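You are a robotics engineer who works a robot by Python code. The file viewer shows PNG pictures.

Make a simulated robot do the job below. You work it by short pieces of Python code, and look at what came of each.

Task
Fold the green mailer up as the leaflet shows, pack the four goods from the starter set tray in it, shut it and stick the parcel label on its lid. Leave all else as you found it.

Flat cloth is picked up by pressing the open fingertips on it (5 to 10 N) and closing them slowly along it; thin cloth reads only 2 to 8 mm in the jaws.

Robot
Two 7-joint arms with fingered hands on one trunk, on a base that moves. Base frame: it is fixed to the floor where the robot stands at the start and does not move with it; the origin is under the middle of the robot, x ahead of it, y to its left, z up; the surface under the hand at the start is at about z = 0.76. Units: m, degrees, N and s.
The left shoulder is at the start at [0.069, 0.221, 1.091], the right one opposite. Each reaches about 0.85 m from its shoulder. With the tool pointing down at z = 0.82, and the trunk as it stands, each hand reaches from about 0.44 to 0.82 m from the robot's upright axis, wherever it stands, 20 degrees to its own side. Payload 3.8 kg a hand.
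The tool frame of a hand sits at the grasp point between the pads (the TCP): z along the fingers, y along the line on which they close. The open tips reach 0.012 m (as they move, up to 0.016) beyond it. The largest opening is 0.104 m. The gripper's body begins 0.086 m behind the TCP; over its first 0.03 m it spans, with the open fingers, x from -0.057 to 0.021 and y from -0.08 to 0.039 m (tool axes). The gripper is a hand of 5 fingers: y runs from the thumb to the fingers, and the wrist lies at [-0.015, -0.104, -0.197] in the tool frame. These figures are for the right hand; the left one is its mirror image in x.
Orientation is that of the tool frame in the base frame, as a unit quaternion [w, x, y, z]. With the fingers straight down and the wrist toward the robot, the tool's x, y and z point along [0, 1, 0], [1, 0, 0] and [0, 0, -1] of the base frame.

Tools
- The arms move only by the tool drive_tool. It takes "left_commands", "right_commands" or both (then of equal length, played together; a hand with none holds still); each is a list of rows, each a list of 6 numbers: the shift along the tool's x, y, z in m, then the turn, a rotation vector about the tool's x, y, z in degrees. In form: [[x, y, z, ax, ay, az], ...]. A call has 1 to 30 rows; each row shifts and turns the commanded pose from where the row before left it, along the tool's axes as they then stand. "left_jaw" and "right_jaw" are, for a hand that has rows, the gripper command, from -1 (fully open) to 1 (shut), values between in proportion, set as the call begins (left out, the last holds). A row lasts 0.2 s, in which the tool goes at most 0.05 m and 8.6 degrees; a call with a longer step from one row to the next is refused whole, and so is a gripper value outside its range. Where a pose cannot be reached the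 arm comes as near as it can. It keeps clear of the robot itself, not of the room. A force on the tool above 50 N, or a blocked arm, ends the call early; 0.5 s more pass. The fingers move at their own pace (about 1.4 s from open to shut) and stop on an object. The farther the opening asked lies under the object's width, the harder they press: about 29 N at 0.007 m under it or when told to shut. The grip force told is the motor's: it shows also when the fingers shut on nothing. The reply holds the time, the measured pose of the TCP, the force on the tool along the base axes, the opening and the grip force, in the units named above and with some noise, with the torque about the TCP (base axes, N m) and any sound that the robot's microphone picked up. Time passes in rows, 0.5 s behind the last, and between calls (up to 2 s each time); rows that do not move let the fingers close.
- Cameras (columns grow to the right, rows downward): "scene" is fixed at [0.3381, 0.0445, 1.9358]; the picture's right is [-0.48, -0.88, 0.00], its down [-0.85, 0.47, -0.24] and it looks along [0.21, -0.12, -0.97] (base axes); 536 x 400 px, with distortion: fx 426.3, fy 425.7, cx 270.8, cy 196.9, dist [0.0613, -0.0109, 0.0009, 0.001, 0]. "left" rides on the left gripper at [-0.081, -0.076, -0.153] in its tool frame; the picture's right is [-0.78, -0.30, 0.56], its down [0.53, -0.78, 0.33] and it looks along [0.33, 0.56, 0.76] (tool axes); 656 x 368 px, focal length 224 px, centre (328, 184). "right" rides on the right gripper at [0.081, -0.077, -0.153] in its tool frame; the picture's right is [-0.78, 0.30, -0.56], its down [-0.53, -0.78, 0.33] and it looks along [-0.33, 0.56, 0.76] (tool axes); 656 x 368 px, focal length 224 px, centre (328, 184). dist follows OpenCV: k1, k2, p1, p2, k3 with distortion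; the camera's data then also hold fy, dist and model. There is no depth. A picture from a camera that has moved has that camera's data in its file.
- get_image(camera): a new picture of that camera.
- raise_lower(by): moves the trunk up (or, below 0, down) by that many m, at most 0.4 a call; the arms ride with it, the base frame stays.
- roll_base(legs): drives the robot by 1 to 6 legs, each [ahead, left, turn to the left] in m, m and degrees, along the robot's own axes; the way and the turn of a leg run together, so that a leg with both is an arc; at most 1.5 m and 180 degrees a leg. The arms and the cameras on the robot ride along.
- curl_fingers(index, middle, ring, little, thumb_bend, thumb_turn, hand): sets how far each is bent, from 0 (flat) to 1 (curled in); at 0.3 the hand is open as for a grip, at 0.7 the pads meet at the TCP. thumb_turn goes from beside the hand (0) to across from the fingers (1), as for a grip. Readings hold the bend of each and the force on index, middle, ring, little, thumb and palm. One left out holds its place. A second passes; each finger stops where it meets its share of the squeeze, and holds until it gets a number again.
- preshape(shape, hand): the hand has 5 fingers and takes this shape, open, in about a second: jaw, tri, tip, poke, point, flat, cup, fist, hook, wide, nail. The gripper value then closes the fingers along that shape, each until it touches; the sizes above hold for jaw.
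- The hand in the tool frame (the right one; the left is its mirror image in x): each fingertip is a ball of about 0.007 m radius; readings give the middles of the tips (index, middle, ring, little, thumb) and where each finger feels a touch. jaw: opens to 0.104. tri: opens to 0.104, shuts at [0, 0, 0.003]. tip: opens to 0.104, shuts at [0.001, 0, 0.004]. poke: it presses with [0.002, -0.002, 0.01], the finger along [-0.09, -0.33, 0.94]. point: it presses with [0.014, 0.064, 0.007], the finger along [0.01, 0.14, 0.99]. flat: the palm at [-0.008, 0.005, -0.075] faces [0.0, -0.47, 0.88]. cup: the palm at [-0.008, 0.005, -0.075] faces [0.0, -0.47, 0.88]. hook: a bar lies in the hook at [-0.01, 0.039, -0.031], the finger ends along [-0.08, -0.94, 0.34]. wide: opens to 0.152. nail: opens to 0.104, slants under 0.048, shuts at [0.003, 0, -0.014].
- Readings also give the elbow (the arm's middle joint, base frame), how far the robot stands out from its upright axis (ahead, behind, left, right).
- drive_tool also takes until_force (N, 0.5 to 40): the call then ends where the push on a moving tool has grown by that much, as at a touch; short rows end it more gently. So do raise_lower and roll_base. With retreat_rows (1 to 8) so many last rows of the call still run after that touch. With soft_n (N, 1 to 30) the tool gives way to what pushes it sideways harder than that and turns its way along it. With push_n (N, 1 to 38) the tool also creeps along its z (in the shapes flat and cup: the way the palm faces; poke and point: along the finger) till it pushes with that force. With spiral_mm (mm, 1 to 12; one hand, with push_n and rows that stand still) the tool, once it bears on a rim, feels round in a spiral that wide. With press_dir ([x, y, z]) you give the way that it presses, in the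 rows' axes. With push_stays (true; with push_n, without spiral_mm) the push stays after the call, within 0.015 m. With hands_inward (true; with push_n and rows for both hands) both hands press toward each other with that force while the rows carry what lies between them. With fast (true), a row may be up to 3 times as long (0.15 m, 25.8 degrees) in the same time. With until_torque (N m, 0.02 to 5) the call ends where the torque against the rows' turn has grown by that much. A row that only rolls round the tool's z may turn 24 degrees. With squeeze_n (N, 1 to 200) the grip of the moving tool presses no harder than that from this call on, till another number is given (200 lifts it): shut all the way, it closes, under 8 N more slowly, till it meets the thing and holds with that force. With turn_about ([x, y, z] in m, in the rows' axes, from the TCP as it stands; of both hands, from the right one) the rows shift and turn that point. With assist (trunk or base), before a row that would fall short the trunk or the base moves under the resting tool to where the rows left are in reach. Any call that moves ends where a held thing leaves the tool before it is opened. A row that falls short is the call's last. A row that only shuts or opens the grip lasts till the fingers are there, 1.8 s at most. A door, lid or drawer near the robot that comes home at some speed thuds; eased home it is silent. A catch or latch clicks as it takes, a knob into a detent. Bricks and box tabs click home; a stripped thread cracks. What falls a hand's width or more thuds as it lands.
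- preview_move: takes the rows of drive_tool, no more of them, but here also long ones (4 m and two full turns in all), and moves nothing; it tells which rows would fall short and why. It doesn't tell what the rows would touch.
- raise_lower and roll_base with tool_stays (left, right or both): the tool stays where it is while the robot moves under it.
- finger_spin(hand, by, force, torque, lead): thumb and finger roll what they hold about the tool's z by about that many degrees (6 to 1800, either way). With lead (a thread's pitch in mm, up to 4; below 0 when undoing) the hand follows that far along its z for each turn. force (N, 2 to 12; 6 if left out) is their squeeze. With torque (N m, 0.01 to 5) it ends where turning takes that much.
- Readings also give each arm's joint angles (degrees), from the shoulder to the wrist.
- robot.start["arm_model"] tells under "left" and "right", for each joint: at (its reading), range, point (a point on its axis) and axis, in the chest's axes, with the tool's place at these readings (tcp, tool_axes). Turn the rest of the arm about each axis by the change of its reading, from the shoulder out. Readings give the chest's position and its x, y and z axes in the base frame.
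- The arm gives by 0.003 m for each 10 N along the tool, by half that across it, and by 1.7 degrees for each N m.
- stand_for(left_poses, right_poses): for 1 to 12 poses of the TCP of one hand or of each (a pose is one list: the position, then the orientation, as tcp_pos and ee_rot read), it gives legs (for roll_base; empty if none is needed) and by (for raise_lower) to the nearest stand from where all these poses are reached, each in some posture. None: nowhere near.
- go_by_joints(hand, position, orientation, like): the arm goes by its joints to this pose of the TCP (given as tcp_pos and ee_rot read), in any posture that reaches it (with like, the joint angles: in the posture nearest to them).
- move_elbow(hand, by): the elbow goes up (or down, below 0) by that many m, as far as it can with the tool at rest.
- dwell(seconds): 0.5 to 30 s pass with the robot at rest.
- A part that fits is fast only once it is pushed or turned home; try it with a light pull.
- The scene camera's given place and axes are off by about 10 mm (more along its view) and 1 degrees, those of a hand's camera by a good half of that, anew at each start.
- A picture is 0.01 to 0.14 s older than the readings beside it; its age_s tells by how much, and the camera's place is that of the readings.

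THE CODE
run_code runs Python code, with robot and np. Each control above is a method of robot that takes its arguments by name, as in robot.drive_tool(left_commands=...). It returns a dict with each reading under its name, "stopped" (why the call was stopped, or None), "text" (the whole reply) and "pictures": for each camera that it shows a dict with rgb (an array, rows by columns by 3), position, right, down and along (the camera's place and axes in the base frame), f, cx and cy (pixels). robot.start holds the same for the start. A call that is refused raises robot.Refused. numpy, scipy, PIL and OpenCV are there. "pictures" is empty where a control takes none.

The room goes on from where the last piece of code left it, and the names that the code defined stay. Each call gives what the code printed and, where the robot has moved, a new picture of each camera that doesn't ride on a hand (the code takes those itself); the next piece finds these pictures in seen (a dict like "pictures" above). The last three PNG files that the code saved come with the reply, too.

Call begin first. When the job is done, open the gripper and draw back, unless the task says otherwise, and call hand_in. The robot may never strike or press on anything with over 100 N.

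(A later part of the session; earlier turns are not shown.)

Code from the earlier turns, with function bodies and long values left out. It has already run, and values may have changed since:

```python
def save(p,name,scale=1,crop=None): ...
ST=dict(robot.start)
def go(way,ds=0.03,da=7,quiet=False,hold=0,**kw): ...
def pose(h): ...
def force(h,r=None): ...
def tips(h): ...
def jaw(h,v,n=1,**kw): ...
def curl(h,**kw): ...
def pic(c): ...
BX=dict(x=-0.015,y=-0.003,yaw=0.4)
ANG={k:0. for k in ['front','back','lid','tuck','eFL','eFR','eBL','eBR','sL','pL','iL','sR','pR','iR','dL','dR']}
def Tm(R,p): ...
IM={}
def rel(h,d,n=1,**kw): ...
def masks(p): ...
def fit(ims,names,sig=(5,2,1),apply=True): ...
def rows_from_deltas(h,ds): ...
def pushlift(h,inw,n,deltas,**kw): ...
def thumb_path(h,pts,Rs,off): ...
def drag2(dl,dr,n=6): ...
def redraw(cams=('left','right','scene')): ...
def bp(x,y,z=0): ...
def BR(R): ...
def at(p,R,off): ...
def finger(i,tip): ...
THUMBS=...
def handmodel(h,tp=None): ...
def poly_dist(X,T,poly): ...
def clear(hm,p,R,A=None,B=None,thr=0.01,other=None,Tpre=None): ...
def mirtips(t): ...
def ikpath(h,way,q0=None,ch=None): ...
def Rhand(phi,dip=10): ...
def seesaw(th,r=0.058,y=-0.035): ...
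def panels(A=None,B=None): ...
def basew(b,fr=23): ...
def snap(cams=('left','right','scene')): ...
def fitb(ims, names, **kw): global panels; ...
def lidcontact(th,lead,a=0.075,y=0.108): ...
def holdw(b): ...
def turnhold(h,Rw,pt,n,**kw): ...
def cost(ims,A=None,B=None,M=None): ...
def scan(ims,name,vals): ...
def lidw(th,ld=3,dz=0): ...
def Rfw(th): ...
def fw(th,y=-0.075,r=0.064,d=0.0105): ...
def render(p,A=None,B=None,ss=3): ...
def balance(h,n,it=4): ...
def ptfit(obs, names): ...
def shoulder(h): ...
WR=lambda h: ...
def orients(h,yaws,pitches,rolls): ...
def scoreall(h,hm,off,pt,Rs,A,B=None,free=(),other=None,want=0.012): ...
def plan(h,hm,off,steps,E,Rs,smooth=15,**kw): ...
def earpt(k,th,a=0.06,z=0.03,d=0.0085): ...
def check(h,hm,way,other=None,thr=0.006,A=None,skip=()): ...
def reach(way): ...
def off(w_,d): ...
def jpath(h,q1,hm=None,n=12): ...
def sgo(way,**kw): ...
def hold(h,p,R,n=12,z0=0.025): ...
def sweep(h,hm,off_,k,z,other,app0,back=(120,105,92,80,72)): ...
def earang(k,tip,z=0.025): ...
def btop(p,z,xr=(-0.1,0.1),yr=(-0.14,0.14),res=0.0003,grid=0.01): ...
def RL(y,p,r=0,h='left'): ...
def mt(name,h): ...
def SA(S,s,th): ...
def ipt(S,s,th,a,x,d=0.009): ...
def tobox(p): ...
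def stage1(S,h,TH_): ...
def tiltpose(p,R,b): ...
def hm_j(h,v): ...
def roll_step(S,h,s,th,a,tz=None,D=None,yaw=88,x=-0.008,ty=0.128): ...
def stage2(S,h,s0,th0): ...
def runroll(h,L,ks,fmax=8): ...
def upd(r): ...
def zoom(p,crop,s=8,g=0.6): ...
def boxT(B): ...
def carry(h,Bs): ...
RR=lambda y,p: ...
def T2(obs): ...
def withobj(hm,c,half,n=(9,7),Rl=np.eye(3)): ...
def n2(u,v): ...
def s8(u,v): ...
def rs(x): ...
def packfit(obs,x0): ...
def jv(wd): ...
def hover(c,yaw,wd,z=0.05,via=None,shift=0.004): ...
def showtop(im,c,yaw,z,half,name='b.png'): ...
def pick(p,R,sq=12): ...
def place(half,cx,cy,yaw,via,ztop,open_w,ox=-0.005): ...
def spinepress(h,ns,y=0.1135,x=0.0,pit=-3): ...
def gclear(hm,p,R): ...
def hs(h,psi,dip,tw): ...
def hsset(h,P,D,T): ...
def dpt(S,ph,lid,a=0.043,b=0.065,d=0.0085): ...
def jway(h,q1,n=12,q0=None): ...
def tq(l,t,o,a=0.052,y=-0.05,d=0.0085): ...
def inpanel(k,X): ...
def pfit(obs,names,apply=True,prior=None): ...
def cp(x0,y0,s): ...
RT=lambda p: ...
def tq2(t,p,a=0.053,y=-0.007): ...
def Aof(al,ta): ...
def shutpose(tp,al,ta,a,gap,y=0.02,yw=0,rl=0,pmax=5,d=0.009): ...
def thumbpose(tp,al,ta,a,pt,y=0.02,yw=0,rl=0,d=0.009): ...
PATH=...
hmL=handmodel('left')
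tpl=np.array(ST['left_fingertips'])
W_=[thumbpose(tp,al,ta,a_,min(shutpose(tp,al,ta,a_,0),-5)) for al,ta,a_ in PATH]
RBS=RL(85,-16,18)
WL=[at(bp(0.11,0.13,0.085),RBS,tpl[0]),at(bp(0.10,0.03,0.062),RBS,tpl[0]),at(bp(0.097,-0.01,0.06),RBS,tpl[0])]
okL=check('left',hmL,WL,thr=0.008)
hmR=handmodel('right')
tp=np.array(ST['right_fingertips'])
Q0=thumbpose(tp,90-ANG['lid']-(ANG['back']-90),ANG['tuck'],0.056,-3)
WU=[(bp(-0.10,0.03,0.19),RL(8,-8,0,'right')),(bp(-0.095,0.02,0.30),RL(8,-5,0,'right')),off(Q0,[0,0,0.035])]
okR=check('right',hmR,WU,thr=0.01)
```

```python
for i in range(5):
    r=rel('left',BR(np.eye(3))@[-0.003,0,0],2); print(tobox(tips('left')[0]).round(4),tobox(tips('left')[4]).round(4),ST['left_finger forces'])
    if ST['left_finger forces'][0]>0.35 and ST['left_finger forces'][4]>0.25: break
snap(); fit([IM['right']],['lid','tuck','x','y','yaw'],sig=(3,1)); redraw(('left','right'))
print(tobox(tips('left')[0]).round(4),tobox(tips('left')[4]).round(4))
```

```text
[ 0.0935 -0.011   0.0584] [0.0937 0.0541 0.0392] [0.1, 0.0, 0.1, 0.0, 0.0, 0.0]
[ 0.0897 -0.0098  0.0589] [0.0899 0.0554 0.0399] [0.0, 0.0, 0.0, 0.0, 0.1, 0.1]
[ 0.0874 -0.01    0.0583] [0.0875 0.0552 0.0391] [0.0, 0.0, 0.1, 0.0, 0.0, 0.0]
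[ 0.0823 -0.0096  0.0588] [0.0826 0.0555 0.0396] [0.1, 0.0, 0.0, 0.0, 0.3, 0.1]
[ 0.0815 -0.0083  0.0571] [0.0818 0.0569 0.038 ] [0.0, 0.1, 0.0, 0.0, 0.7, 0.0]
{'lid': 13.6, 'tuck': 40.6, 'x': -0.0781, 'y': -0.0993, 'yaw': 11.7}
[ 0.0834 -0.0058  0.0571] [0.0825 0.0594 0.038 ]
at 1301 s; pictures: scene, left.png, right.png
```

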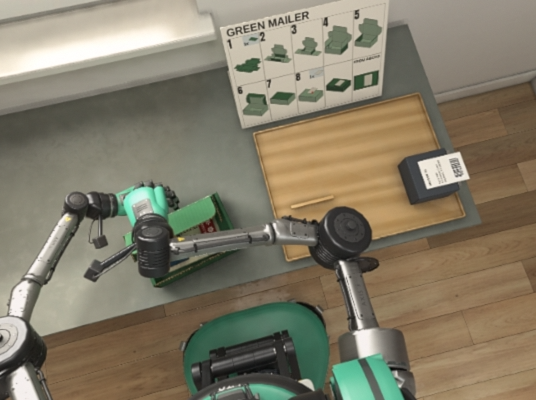

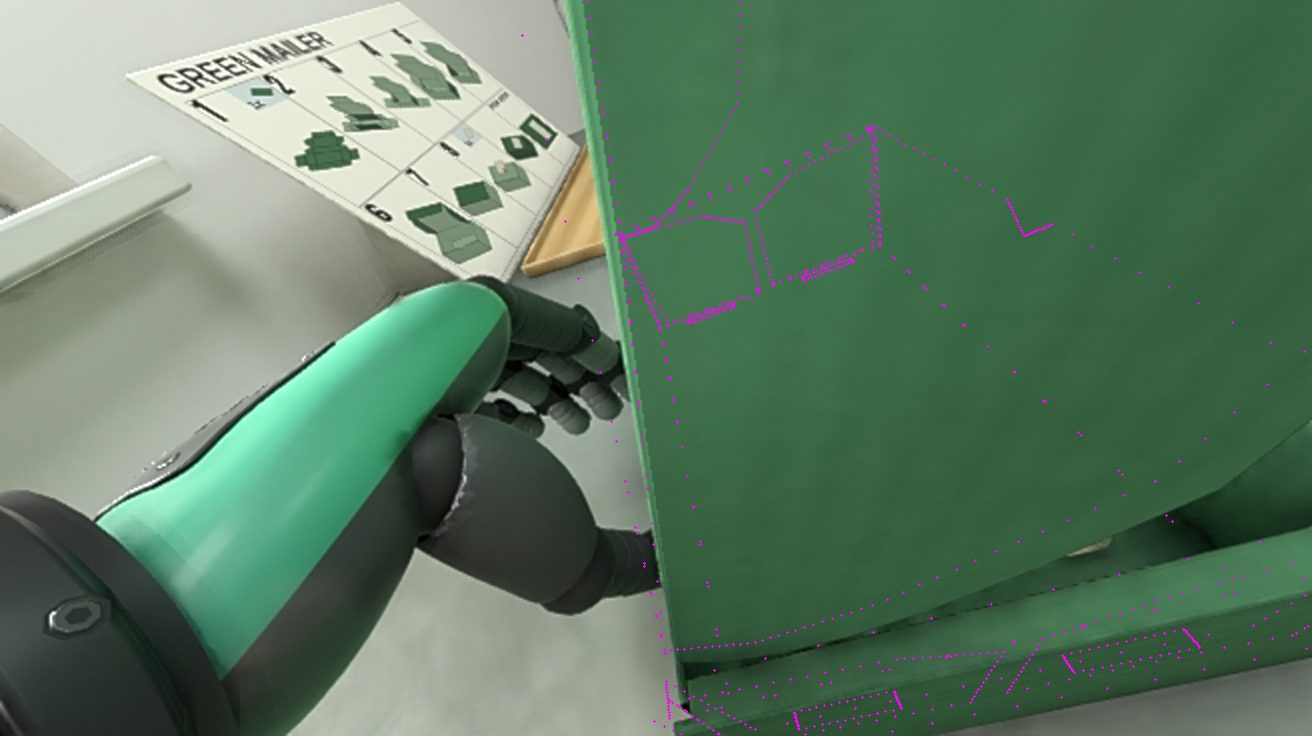

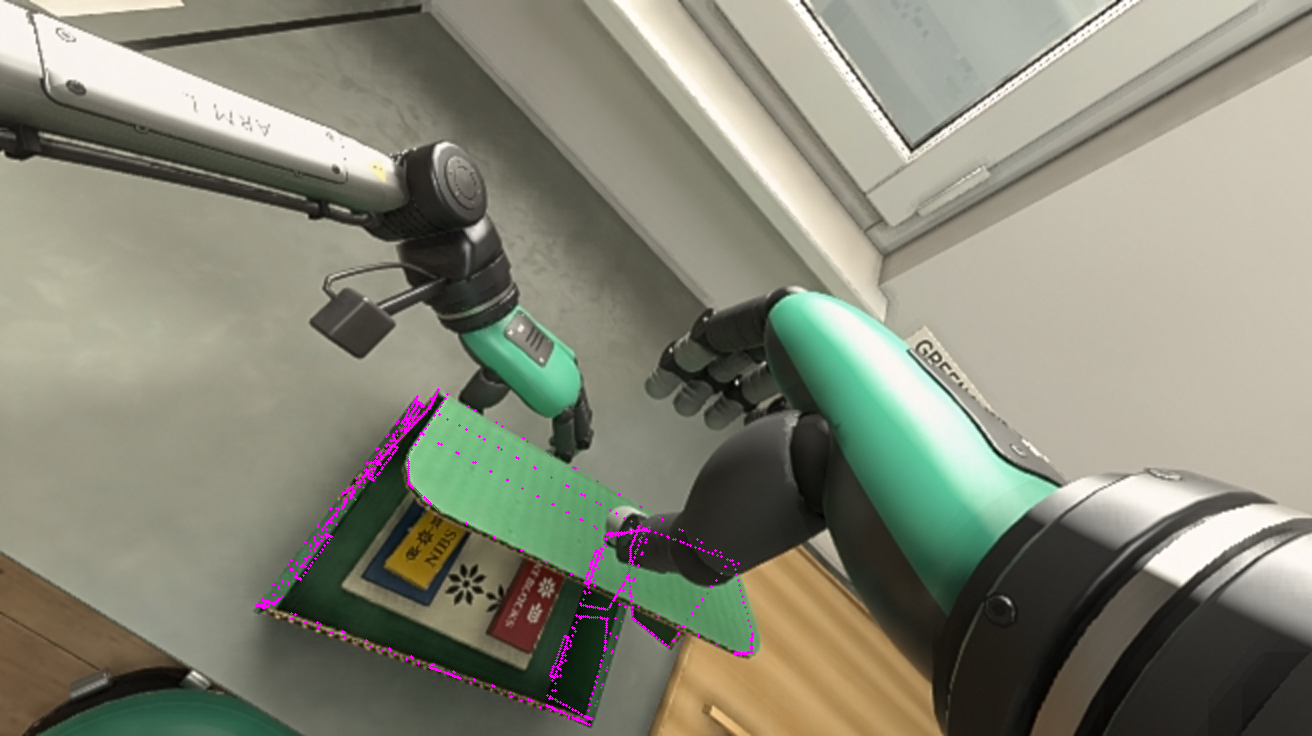

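```python
def state(): return 90-ANG['lid']-(ANG['back']-90),ANG['tuck']
def rep():
    t=tips('right'); print('alpha,tau',np.round(state(),1),'thumb in tuck',inpanel('tuck',t[4]),'mid in lid',inpanel('lid',t[1]))
YT=0.027
al0,ta0=state()
Q0=thumbpose(tp,al0,ta0,0.058,-3,y=YT)
r=sgo({'right':[off(Q0,[0,0,0.008])]},ds=0.008)
P1=[(al0-2,ta0+1,.058),(67,46,.057),(63,53,.056),(60,63,.054),(57,75,.052)]
for al,ta,a_ in P1:
    q=thumbpose(tp,al,ta,a_,min(shutpose(tp,al,ta,a_,0.004),-3),y=YT,d=0.008)
    r=sgo({'right':[q]},ds=0.004,da=3,hold=2,quiet=True); print(al,ta,force('right').round(1),ST['right_finger forces'],force('left').round(1),ST['left_finger forces'])
    if r['stopped']: break
ANG.update(Aof(57,75))
snap(); fit([IM['right']],['lid','tuck','x','y','yaw'],sig=(3,1)); redraw(); rep()
```

```text
right p [-0.0629 -0.0689  0.2708] F [-0.2  0.6 -0.4] w 0.0505 g 0.0 ff [0.0, 0.1, 0.1, 0.0, 0.0, 0.0] j [74, 10, -71, 105, 34, -96, 68]
71.56692392149897 41.64842561124163 [ 0.8 -0.3  0.2] [0.0, 0.0, 0.1, 0.0, 0.4, 0.0] [ 0.5 -0.1  0. ] [0.0, 0.0, 0.0, 0.0, 0.6, 0.1]
67 46 [1.3 0.5 1.1] [0.0, 0.1, 0.0, 0.1, 1.1, 0.0] [-0.2 -0.5  0. ] [0.0, 0.0, 0.1, 0.0, 0.4, 0.0]
63 53 [ 1.5 -0.2  3.4] [0.0, 0.1, 0.0, 0.0, 3.0, 0.1] [-0.7  0.1 -0.3] [0.0, 0.1, 0.0, 0.0, 0.0, 0.0]
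60 63 [-1.2 -1.8  2.8] [0.1, 0.1, 0.0, 0.0, 2.6, 0.0] [-0.5  0.3 -0.2] [0.0, 0.0, 0.0, 0.1, 0.1, 0.0]
57 75 [-0.9  0.2  2.6] [0.0, 0.1, 0.1, 0.0, 2.9, 0.0] [1.1 0.3 0.5] [0.0, 0.0, 0.0, 0.0, 0.3, 0.1]
{'lid': 35.9, 'tuck': 66.0, 'x': -0.0829, 'y': -0.1005, 'yaw': 11.9}
alpha,tau [51.2 66. ] thumb in tuck [ 0.0354  0.0277 -0.0084] mid in lid [ 0.1312  0.017  -0.0251]
at 1310 s; pictures: scene, left.png, right.png, scene.png
```

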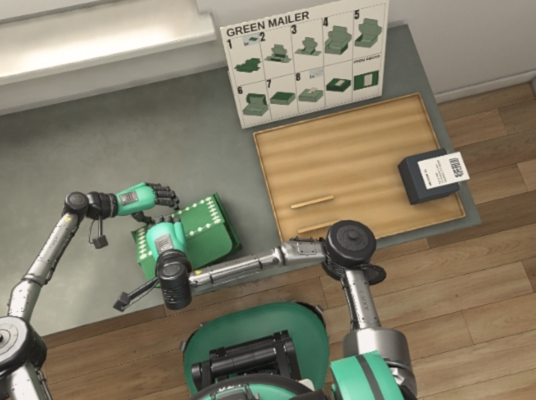

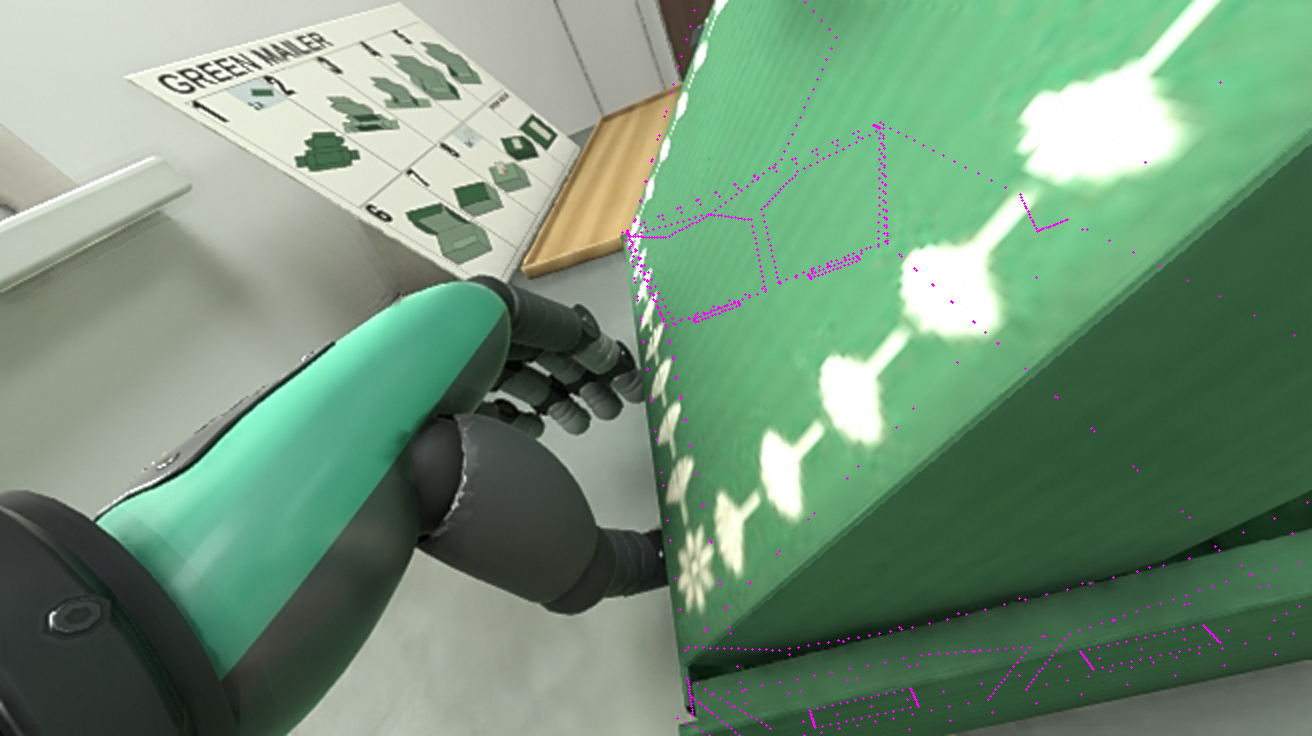

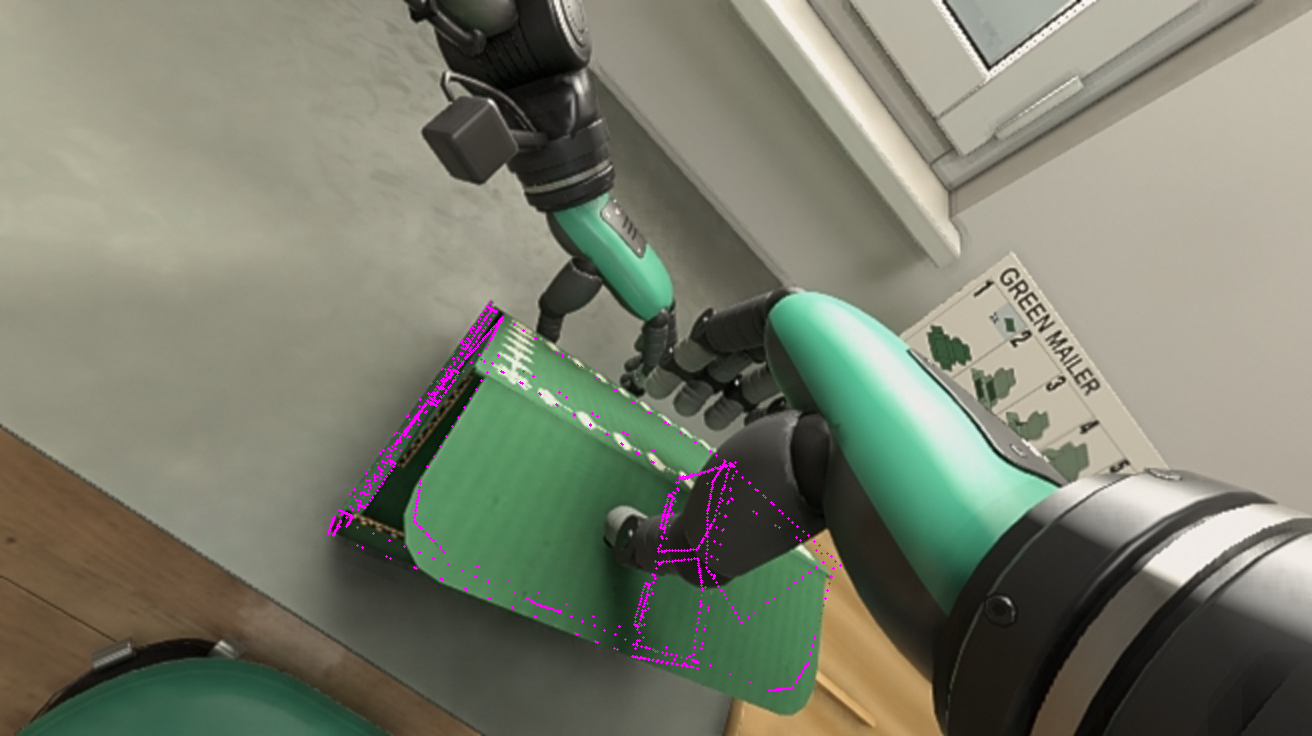

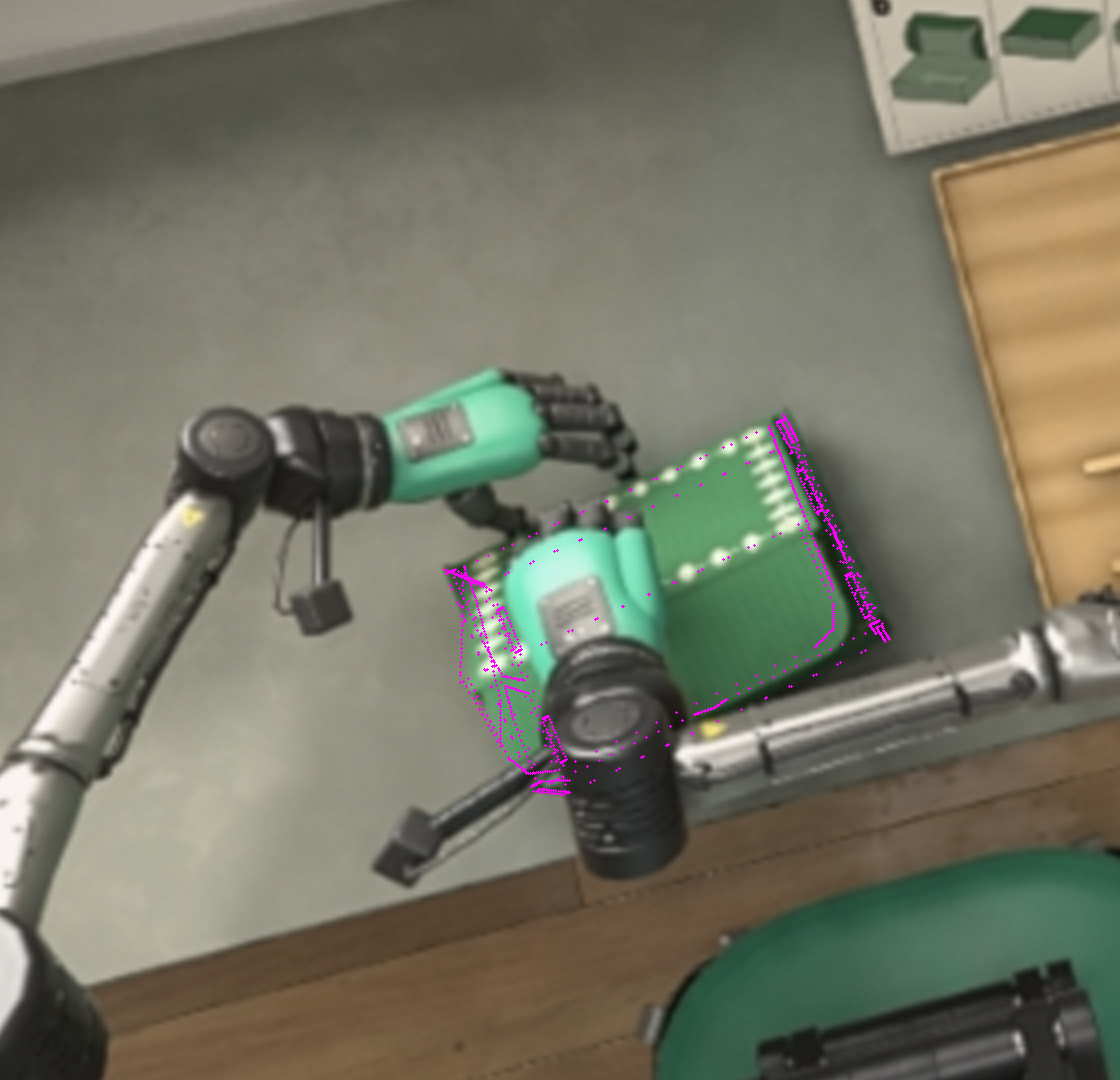

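```python
a=cp(0,0,2); c=cp(20,90,4); L_,R__,S_=IM['left'],IM['right'],IM['scene']
obs=[(R__,a(474,368),'lid',.149,.106),(R__,a(832,573),'lid',.149,-.106),(R__,a(331,533),'sL',.0755,.077),(R__,a(490,304),'sL',.0755,-.077),(R__,a(409,548),'tuck',.063,.095),(R__,a(800,711),'tuck',.063,-.095),(R__,a(398,465),'dL',.065,-.119),
(S_,c(785,405),'sR',.0755,.077),(S_,c(886,640),'base',-.077,-.118),(S_,c(817,522),'lid',.149,-.106),(S_,c(467,688),'lid',.149,.106),(S_,c(848,642),'tuck',.063,-.095)]
pfit(obs,['x','y','yaw','lid','tuck','dL']); rep()
r=upd(robot.dwell(seconds=2)); print(BR(np.eye(3)).T@force('right'),ST['right_touch'],ST['right_finger forces'],ST['right_bend'])
print((np.linalg.inv(panels()['tuck'][0])[:3,:3]@force('right')).round(2))
print(THUMBS); print(ST['right_fingertips'])
redraw(('right',))
```

```text
{'x': -0.0835, 'y': -0.1018, 'yaw': 12.4, 'lid': 38.7, 'tuck': 55.5, 'dL': 87.5}
[0.9 2.2 5.8 0.7 2.1 1.3 1.7 2.7 2.  2.5 1.5 2.4]
alpha,tau [48.5 55.5] thumb in tuck [ 0.0293  0.0292 -0.0073] mid in lid [ 0.1292  0.0181 -0.032 ]
[-0.6608 -1.124   1.5   ] [None, None, None, None, [0.0044, -0.0372, 0.0121]] [0.1, 0.0, 0.0, 0.0, 2.1, 0.1] [0.5, 0.5, 0.5, 0.5, 0.5, 1.0]
[ 0.47 -1.12 -1.57]
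[([0.002, -0.026, -0.015], [0.003, -0.049, -0.052], [0.002, -0.054, -0.017]), ([0, -0.06, 0.002], [0.003, -0.048, -0.05], [0, -0.062, -0.018]), ([0, -0.033, 0.003], [0.003, -0.047, -0.047], [0, -0.047, -0.014]), ([0, -0.009, 0.003], [0.003, -0.035, -0.046], [0, -0.025, -0.013]), ([0.006, -0.003, -0.04], [0.005, -0.05, -0.048], [0.006, -0.026, -0.019]), ([0, -0.084, -0.015], [0.003, -0.045, -0.054], [0, -0.07, -0.028]), ([0.045, 0.054, -0.046], [0.028, 0.0, -0.07], [0.04, 0.032, -0.052]), ([0.019, 0.034, -0.0265], [0.018, -0.022, -0.048], [0.02, 0.008, -0.022]), ([0.031, 0.031, -0.021], [0.022, 0.0, -0.062], [0.028, 0.025, -0.043]), ([0.0025, -0.007, -0.0155], [0.003, -0.042, -0.05], [0.003, -0.034, -0.017])]
[[0.0057, 0.0335, 0.0038], [-0.0105, 0.033, 0.0041], [-0.0284, 0.0329, 0.0001], [-0.0423, 0.0364, -0.0125], [-0.0003, -0.0328, 0.0029]]
at 1312 s; pictures: scene, right.png
```

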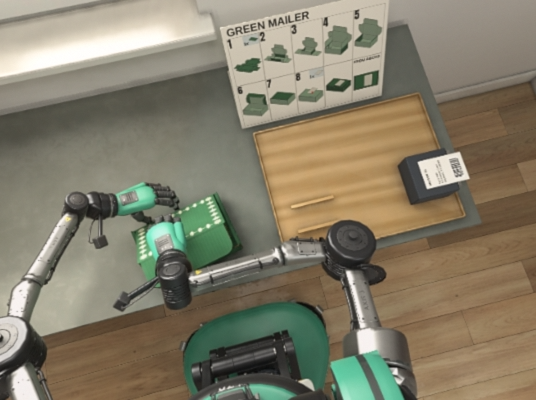

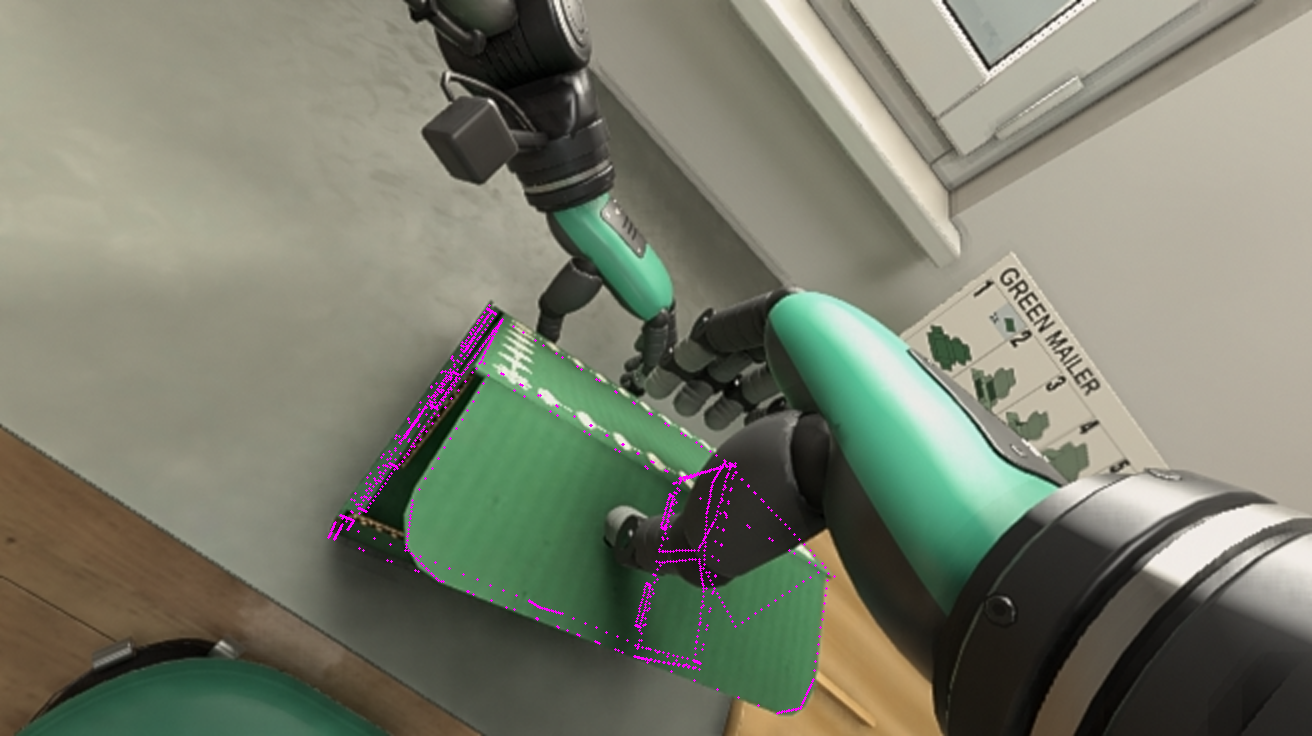

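```python
r=rel('right',BR(np.eye(3))@[0.004,0,0.03],10); r=rel('right',BR(np.eye(3))@[0.0,0,0.045],6)
r=curl('right',thumb_bend=0.17); print(ST['right_fingertips'],ST['right_bend'])
ANG.update(lid=24,tuck=42)
snap(); fit([IM['right']],['lid','tuck','x','y','yaw'],sig=(5,3,1)); redraw(); rep()
```

```text
[[0.0057, 0.0335, 0.0038], [-0.0105, 0.033, 0.0041], [-0.0284, 0.0329, 0.0001], [-0.0423, 0.0364, -0.0125], [-0.0049, -0.0674, -0.0021]] [0.5, 0.5, 0.5, 0.5, 0.33, 1.0]
{'lid': 27.8, 'tuck': 32.8, 'x': -0.0789, 'y': -0.0974, 'yaw': 12.3}
alpha,tau [59.3 32.8] thumb in tuck [ 0.1071  0.019  -0.0198] mid in lid [ 0.1982  0.0124 -0.045 ]
at 1317 s; pictures: scene, left.png, right.png, scene.png
```

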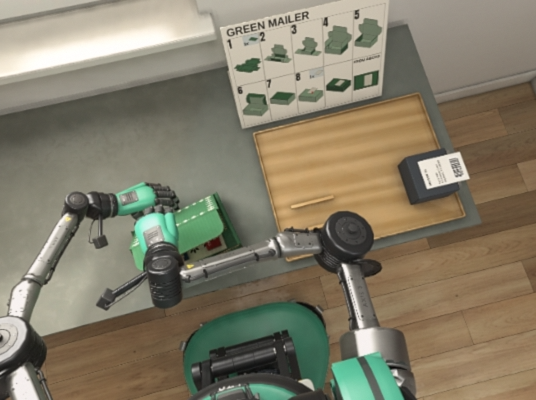

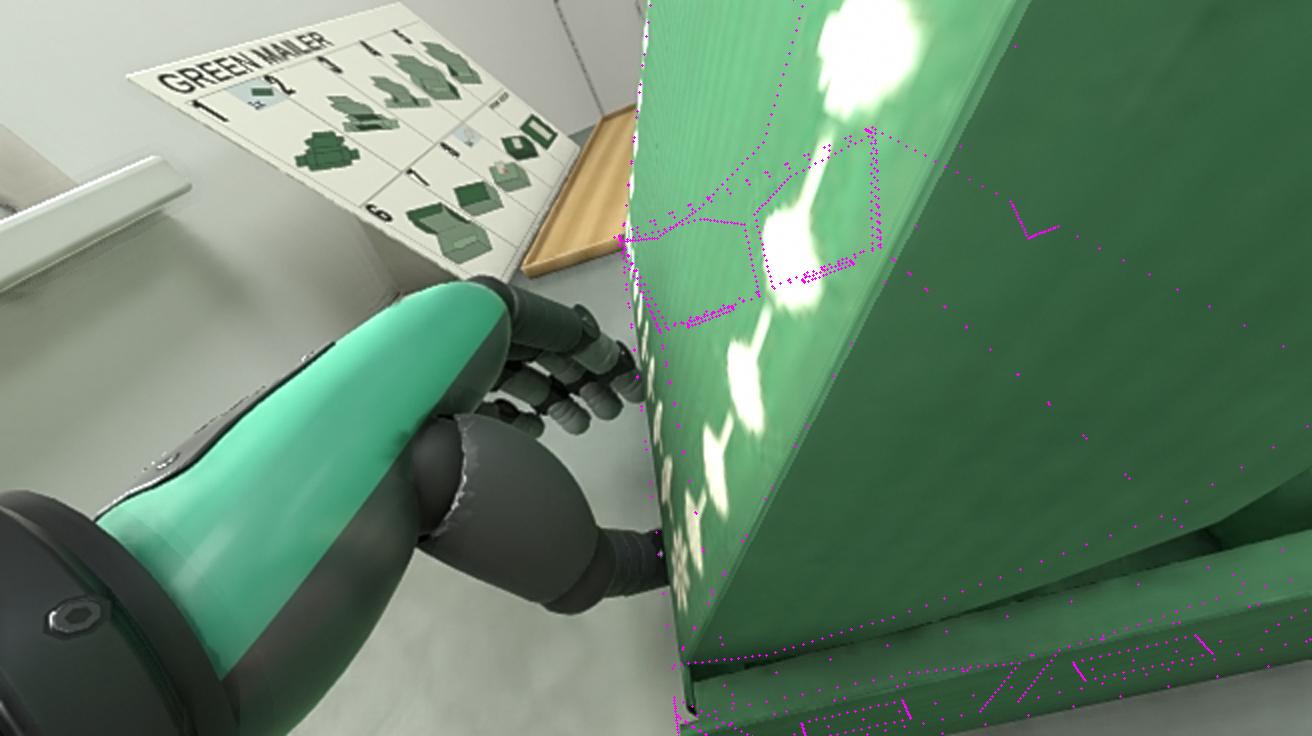

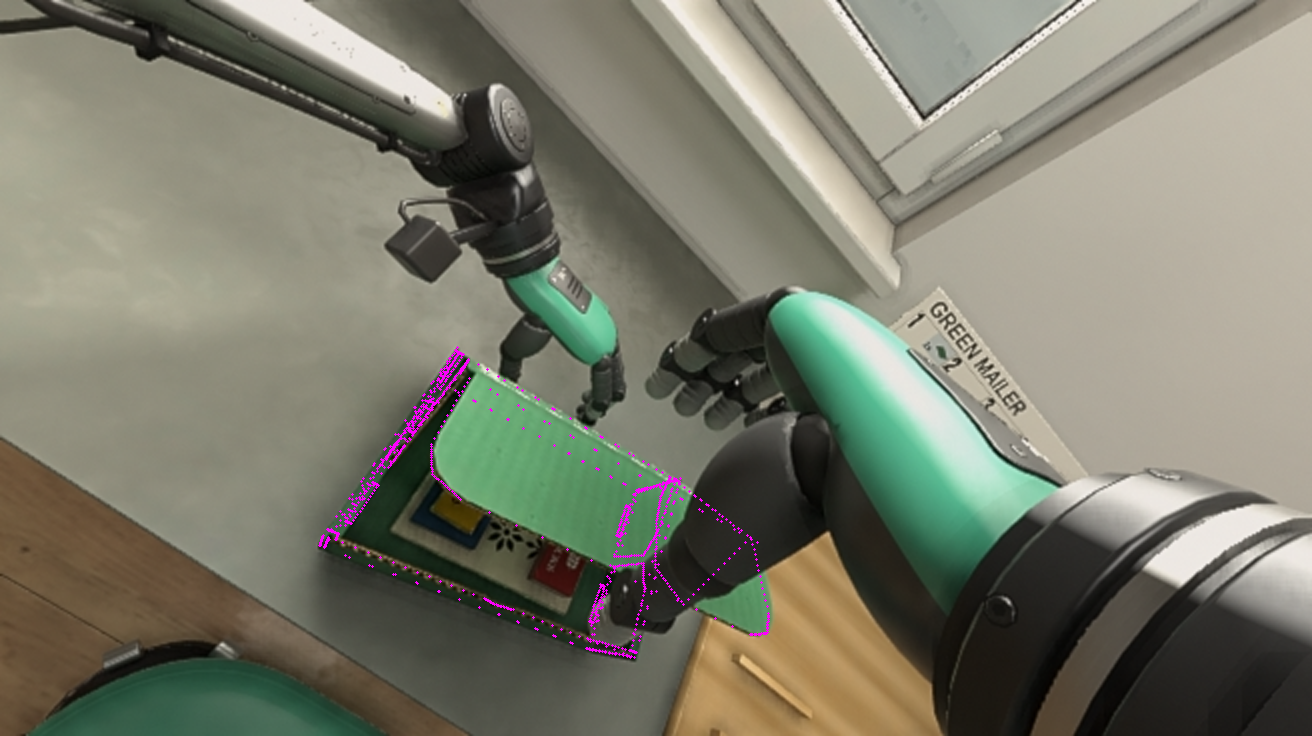

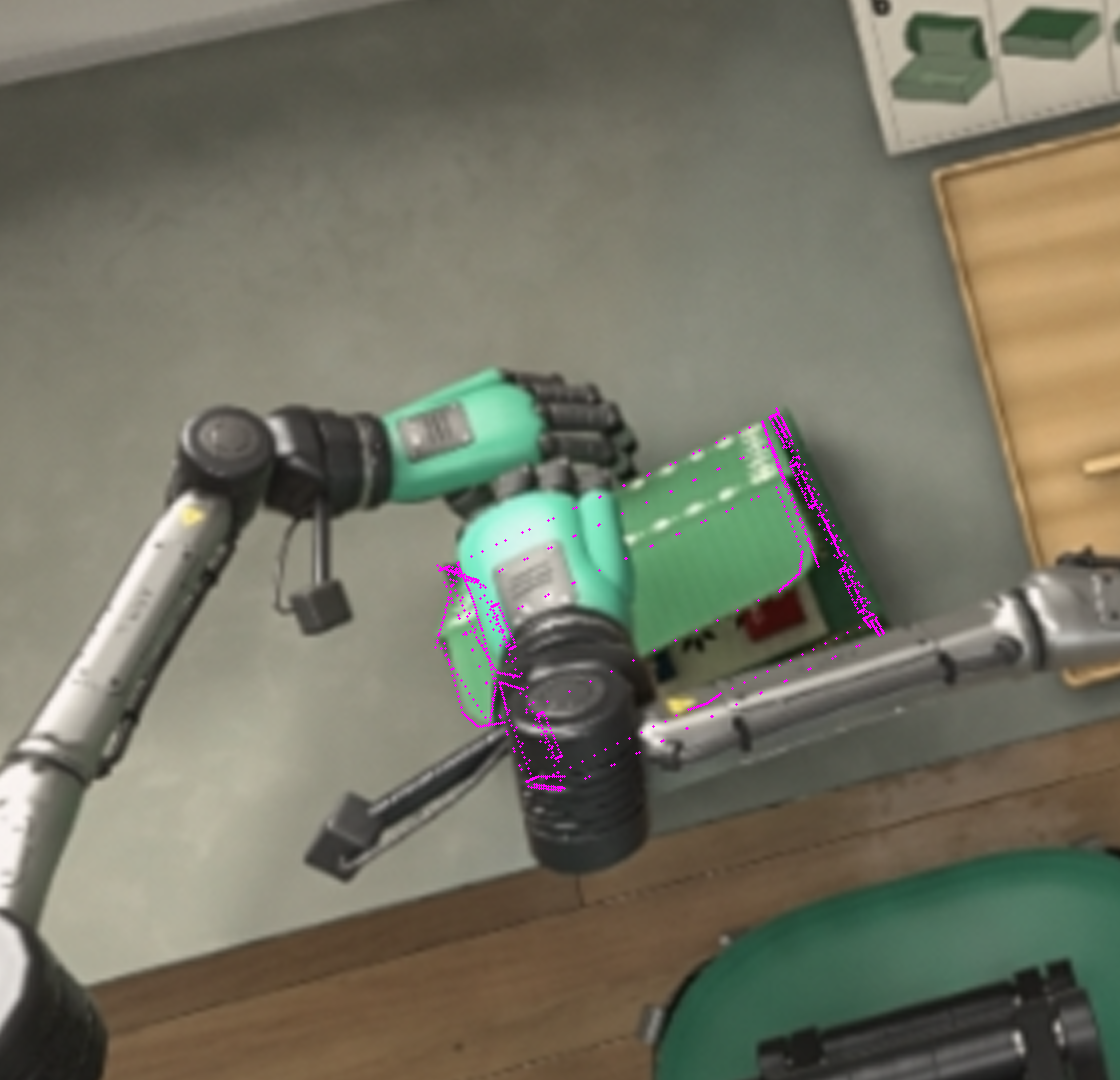

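```python
r=curl('right',thumb_bend=0.05); tp=np.array(ST['right_fingertips']); print(tp,ST['right_bend'])
hmR=handmodel('right'); hmL=handmodel('left'); oB=(hmL,*pose('left'))
BX.update(x=-0.080,y=-0.099)
al0,ta0=state(); ta0=35
P1=[(al0,ta0,.061,4),(54,41,.0605,4),(50,48,.060,4),(49,56,.059,2),(48.5,65,.058,0),(48,75,.057,-5),(47.5,87,.056,-12),(47,99,.055,-20)]
W_=[thumbpose(tp,al,ta,a_,pt,y=YT,d=0.008) for al,ta,a_,pt in P1]
for q,(al,ta,a_,pt) in zip(W_,P1): print(al,ta,clear(hmR,*q,A=Aof(al,ta),thr=0.012,other=oB))
print(ikpath('right',W_)); print(reach({'right':[off(W_[0],[0,0,0.03])]+W_}))
save(pic('right'),'a.png',2)
```

```text
[[ 0.0057  0.0335  0.0038]
 [-0.0105  0.033   0.0041]
 [-0.0284  0.0329  0.0001]
 [-0.0423  0.0364 -0.0125]
 [-0.0055 -0.0764 -0.0062]] [0.5, 0.5, 0.5, 0.5, 0.01, 1.0]
59.333805274838525 35 [(-1, 'tuck', 'thumbtip')]
54 41 [(-1, 'tuck', 'thumbtip')]
50 48 [(-1, 'tuck', 'thumbtip')]
49 56 [(-1, 'tuck', 'thumbtip')]
48.5 65 [(-1, 'tuck', 'thumbtip')]
48 75 [(-1, 'tuck', 'thumbtip')]
47.5 87 [(-1, 'tuck', 'thumbtip'), (10, 'tuck', 'thumb')]
47 99 [(-1, 'tuck', 'thumbtip'), (9, 'tuck', 'thumb')]
[([85, 11, -86, 98, 50, -84, 75], np.float64(0.0), 31, [-0.2, -0.42, 0.41]), ([87, 12, -92, 102, 51, -82, 80], np.float64(0.0), 33, [-0.2, -0.43, 0.42]), ([86, 13, -94, 104, 48, -81, 82], np.float64(0.0), 34, [-0.2, -0.43, 0.42]), ([84, 13, -94, 105, 44, -82, 84], np.float64(0.0), 33, [-0.2, -0.43, 0.41]), ([81, 14, -93, 106, 39, -82, 84], np.float64(0.0), 33, [-0.21, -0.43, 0.39]), ([77, 14, -92, 108, 30, -84, 85], np.float64(0.0), 31, [-0.21, -0.44, 0.37]), ([70, 15, -90, 110, 17, -85, 83], np.float64(0.0), 30, [-0.22, -0.44, 0.34]), ([59, 16, -85, 111, 0, -85, 79], np.float64(0.0), 30, [-0.25, -0.44, 0.29])]
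True
at 1318 s; pictures: scene, a.png
```

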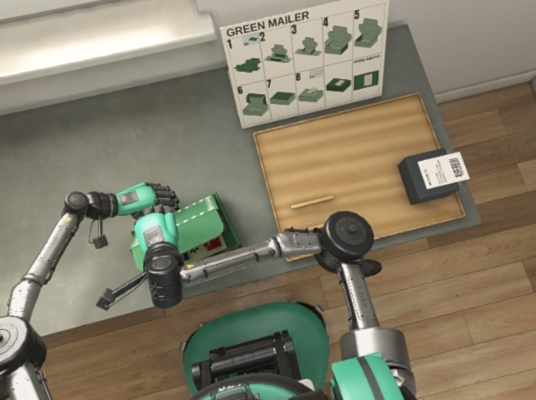

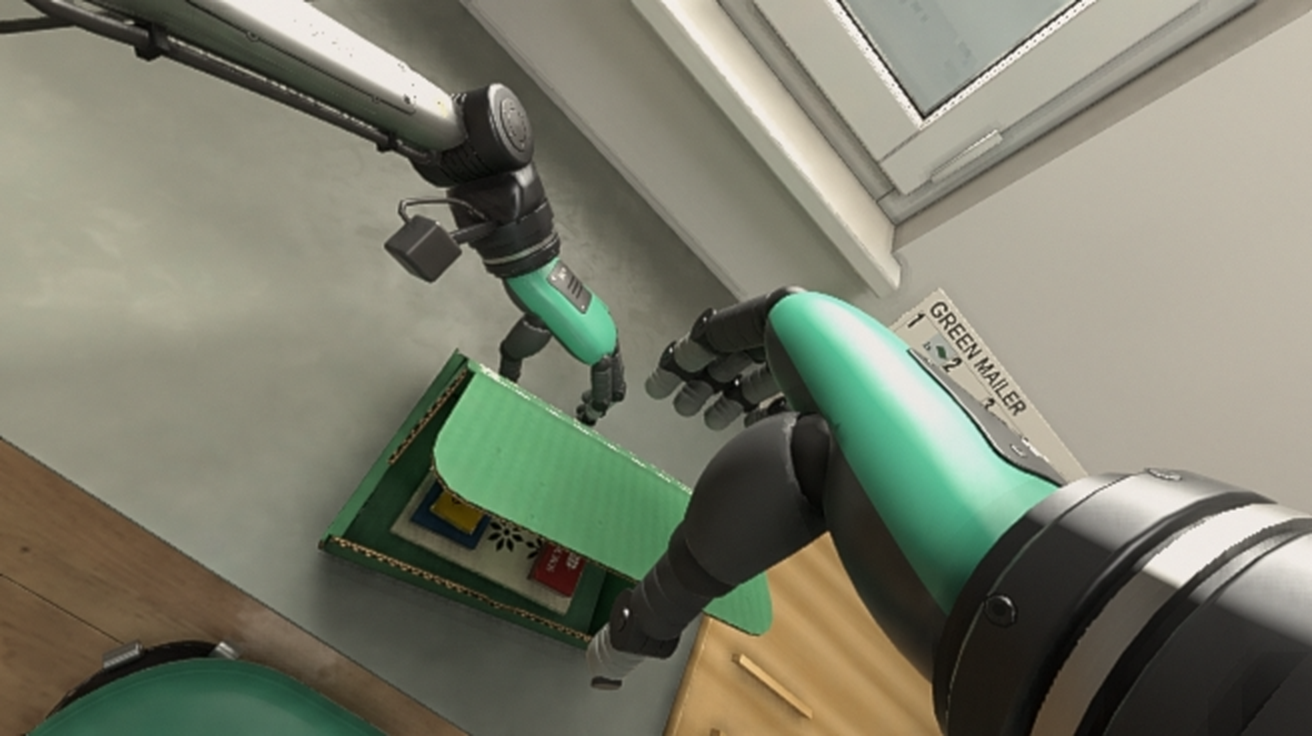

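```python
def stp(W,P):
    for q,p_ in zip(W,P):
        r=go({'right':[q]},ds=0.004,da=3,hold=2,quiet=True); print(p_,(BR(np.eye(3)).T@force('right')).round(1),ST['right_finger forces'],ST['left_finger forces'])
        if r['stopped']: break
r=sgo({'right':[off(W_[0],[0,0,0.03]),off(W_[0],[0.002,0,0.006])]},ds=0.01)
stp(W_[:3],P1[:3])
ANG.update(Aof(50,48))
snap(); fit([IM['right']],['lid','tuck','x','y','yaw'],sig=(3,1)); redraw(('left','right')); rep()
```

```text
right p [-0.0645 -0.0598  0.2307] F [-0.5  0.3 -1.1] w 0.0942 g 0.1 ff [0.0, 0.0, 0.1, 0.0, 0.1, 0.0] j [71, 8, -72, 98, 37, -94, 65]
(np.float64(59.333805274838525), 35, 0.061, 4) [ 0.3 -0.9 -0.1] [0.1, 0.0, 0.0, 0.0, 0.6, 0.1] [0.0, 0.1, 0.0, 0.0, 0.1, 0.1]
(54, 41, 0.0605, 4) [-0.4 -0.7  1.2] [0.1, 0.0, 0.0, 0.1, 1.2, 0.0] [0.0, 0.1, 0.1, 0.1, 0.3, 0.0]
(50, 48, 0.06, 4) [-0.1 -0.7  1.4] [0.1, 0.0, 0.0, 0.1, 1.1, 0.1] [0.0, 0.0, 0.0, 0.0, 0.3, 0.0]
{'lid': 36.7, 'tuck': 41.2, 'x': -0.0797, 'y': -0.0985, 'yaw': 12.6}
alpha,tau [50.4 41.2] thumb in tuck [ 0.0685  0.0211 -0.0041] mid in lid [ 0.1144  0.0233 -0.0296]
at 1326 s; pictures: scene, left.png, right.png
```

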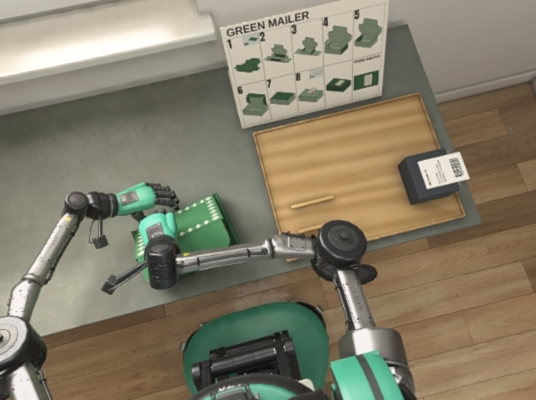

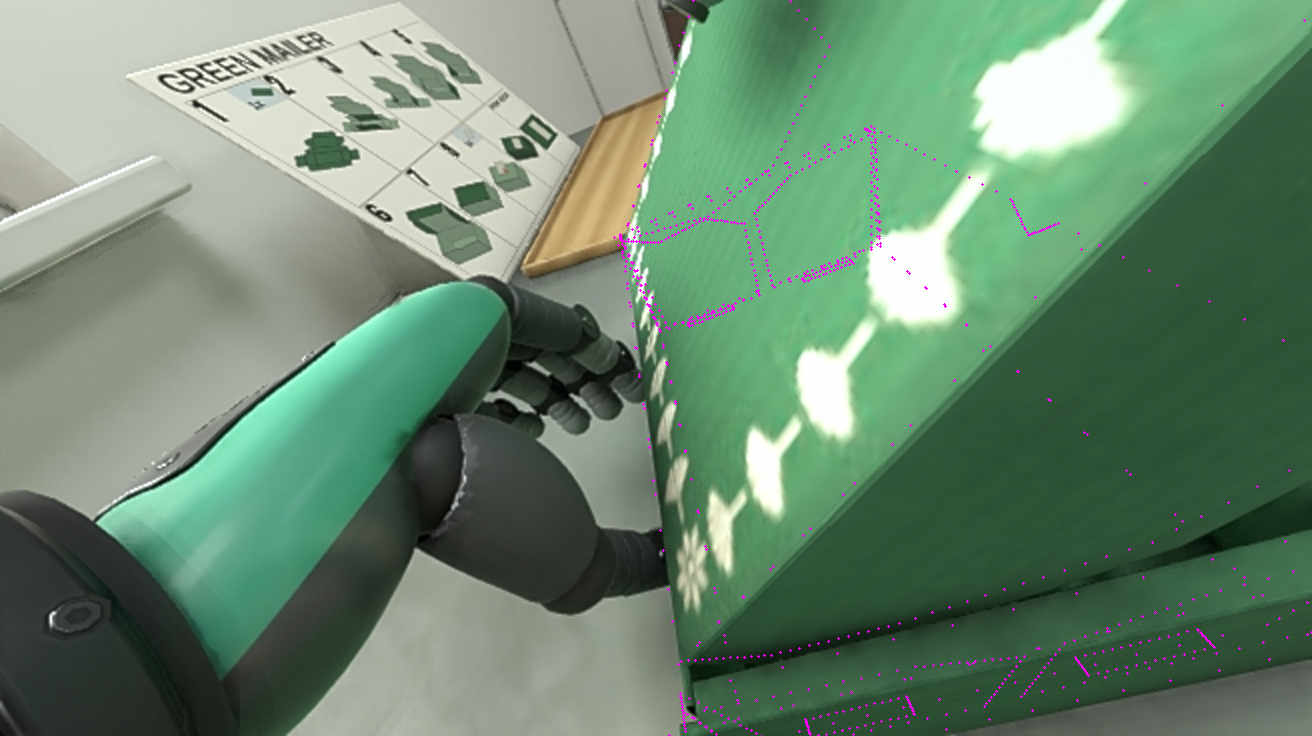

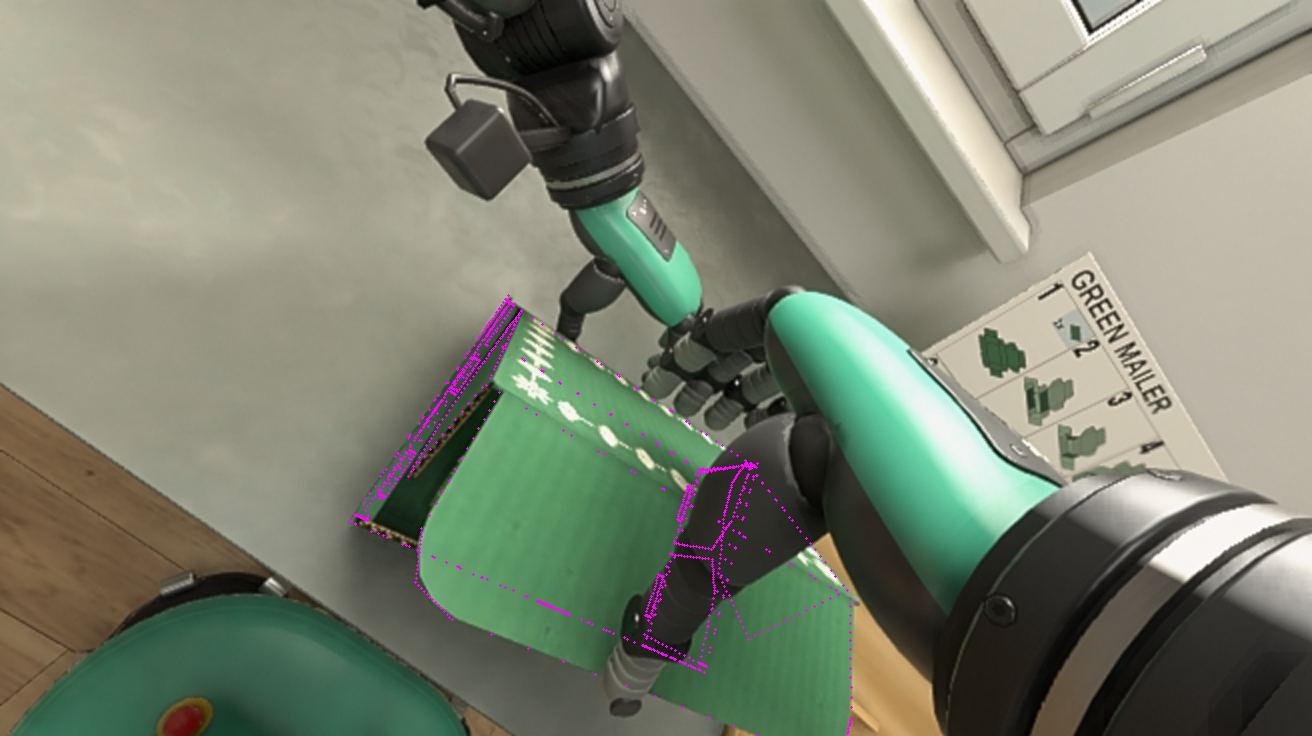

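```python
print(ST['right_fingertips'],ST['right_touch'],ST['right_bend'])
tp=np.array(ST['right_fingertips'])
P1=[(50,48,.066,4),(49.5,56,.064,2),(49,65,.062,0)]
W_=[thumbpose(tp,al,ta,a_,pt,y=0.022,d=0.0065) for al,ta,a_,pt in P1]
print([tobox(q[0]+q[1]@tp[4]).round(4) for q in W_],tobox(tips('right')[4]))
stp(W_,P1)
ANG.update(Aof(49,62))
snap(); fit([IM['right']],['lid','tuck','x','y','yaw'],sig=(3,1)); redraw(('left','right')); rep(); print(ST['right_fingertips'][4],ST['right_touch'])
```

```text
[[0.0057, 0.0335, 0.0038], [-0.0105, 0.033, 0.0041], [-0.0284, 0.0329, 0.0001], [-0.0423, 0.0364, -0.0125], [-0.0126, -0.0801, -0.0109]] [None, None, None, None, [-0.0115, -0.0803, -0.0047]] [0.5, 0.5, 0.5, 0.5, 0.0, 1.0]
[array([-0.0882,  0.022 ,  0.1995]), array([-0.0878,  0.022 ,  0.1891]), array([-0.0859,  0.022 ,  0.1782])] [-0.0886  0.0211  0.2065]
(50, 48, 0.066, 4) [-0.9  0.5  1.5] [0.0, 0.1, 0.1, 0.0, 1.7, 0.1] [0.0, 0.0, 0.0, 0.1, 0.3, 0.0]
(49.5, 56, 0.064, 2) [-2.1 -1.   3. ] [0.0, 0.1, 0.0, 0.1, 2.4, 0.0] [0.0, 0.1, 0.0, 0.0, 0.4, 0.0]
(49, 65, 0.062, 0) [-2.7  0.1  2.6] [0.0, 0.0, 0.0, 0.0, 3.2, 0.1] [0.1, 0.1, 0.0, 0.0, 0.5, 0.0]
{'lid': 38.8, 'tuck': 61.5, 'x': -0.0793, 'y': -0.0988, 'yaw': 12.4}
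alpha,tau [48.4 61.5] thumb in tuck [ 0.0629  0.0241 -0.0035] mid in lid [ 0.0964  0.0251 -0.0214]
[-0.0112, -0.08, -0.0101] [None, None, None, None, [-0.0114, -0.0768, -0.0051]]
at 1329 s; pictures: scene, left.png, right.png
```

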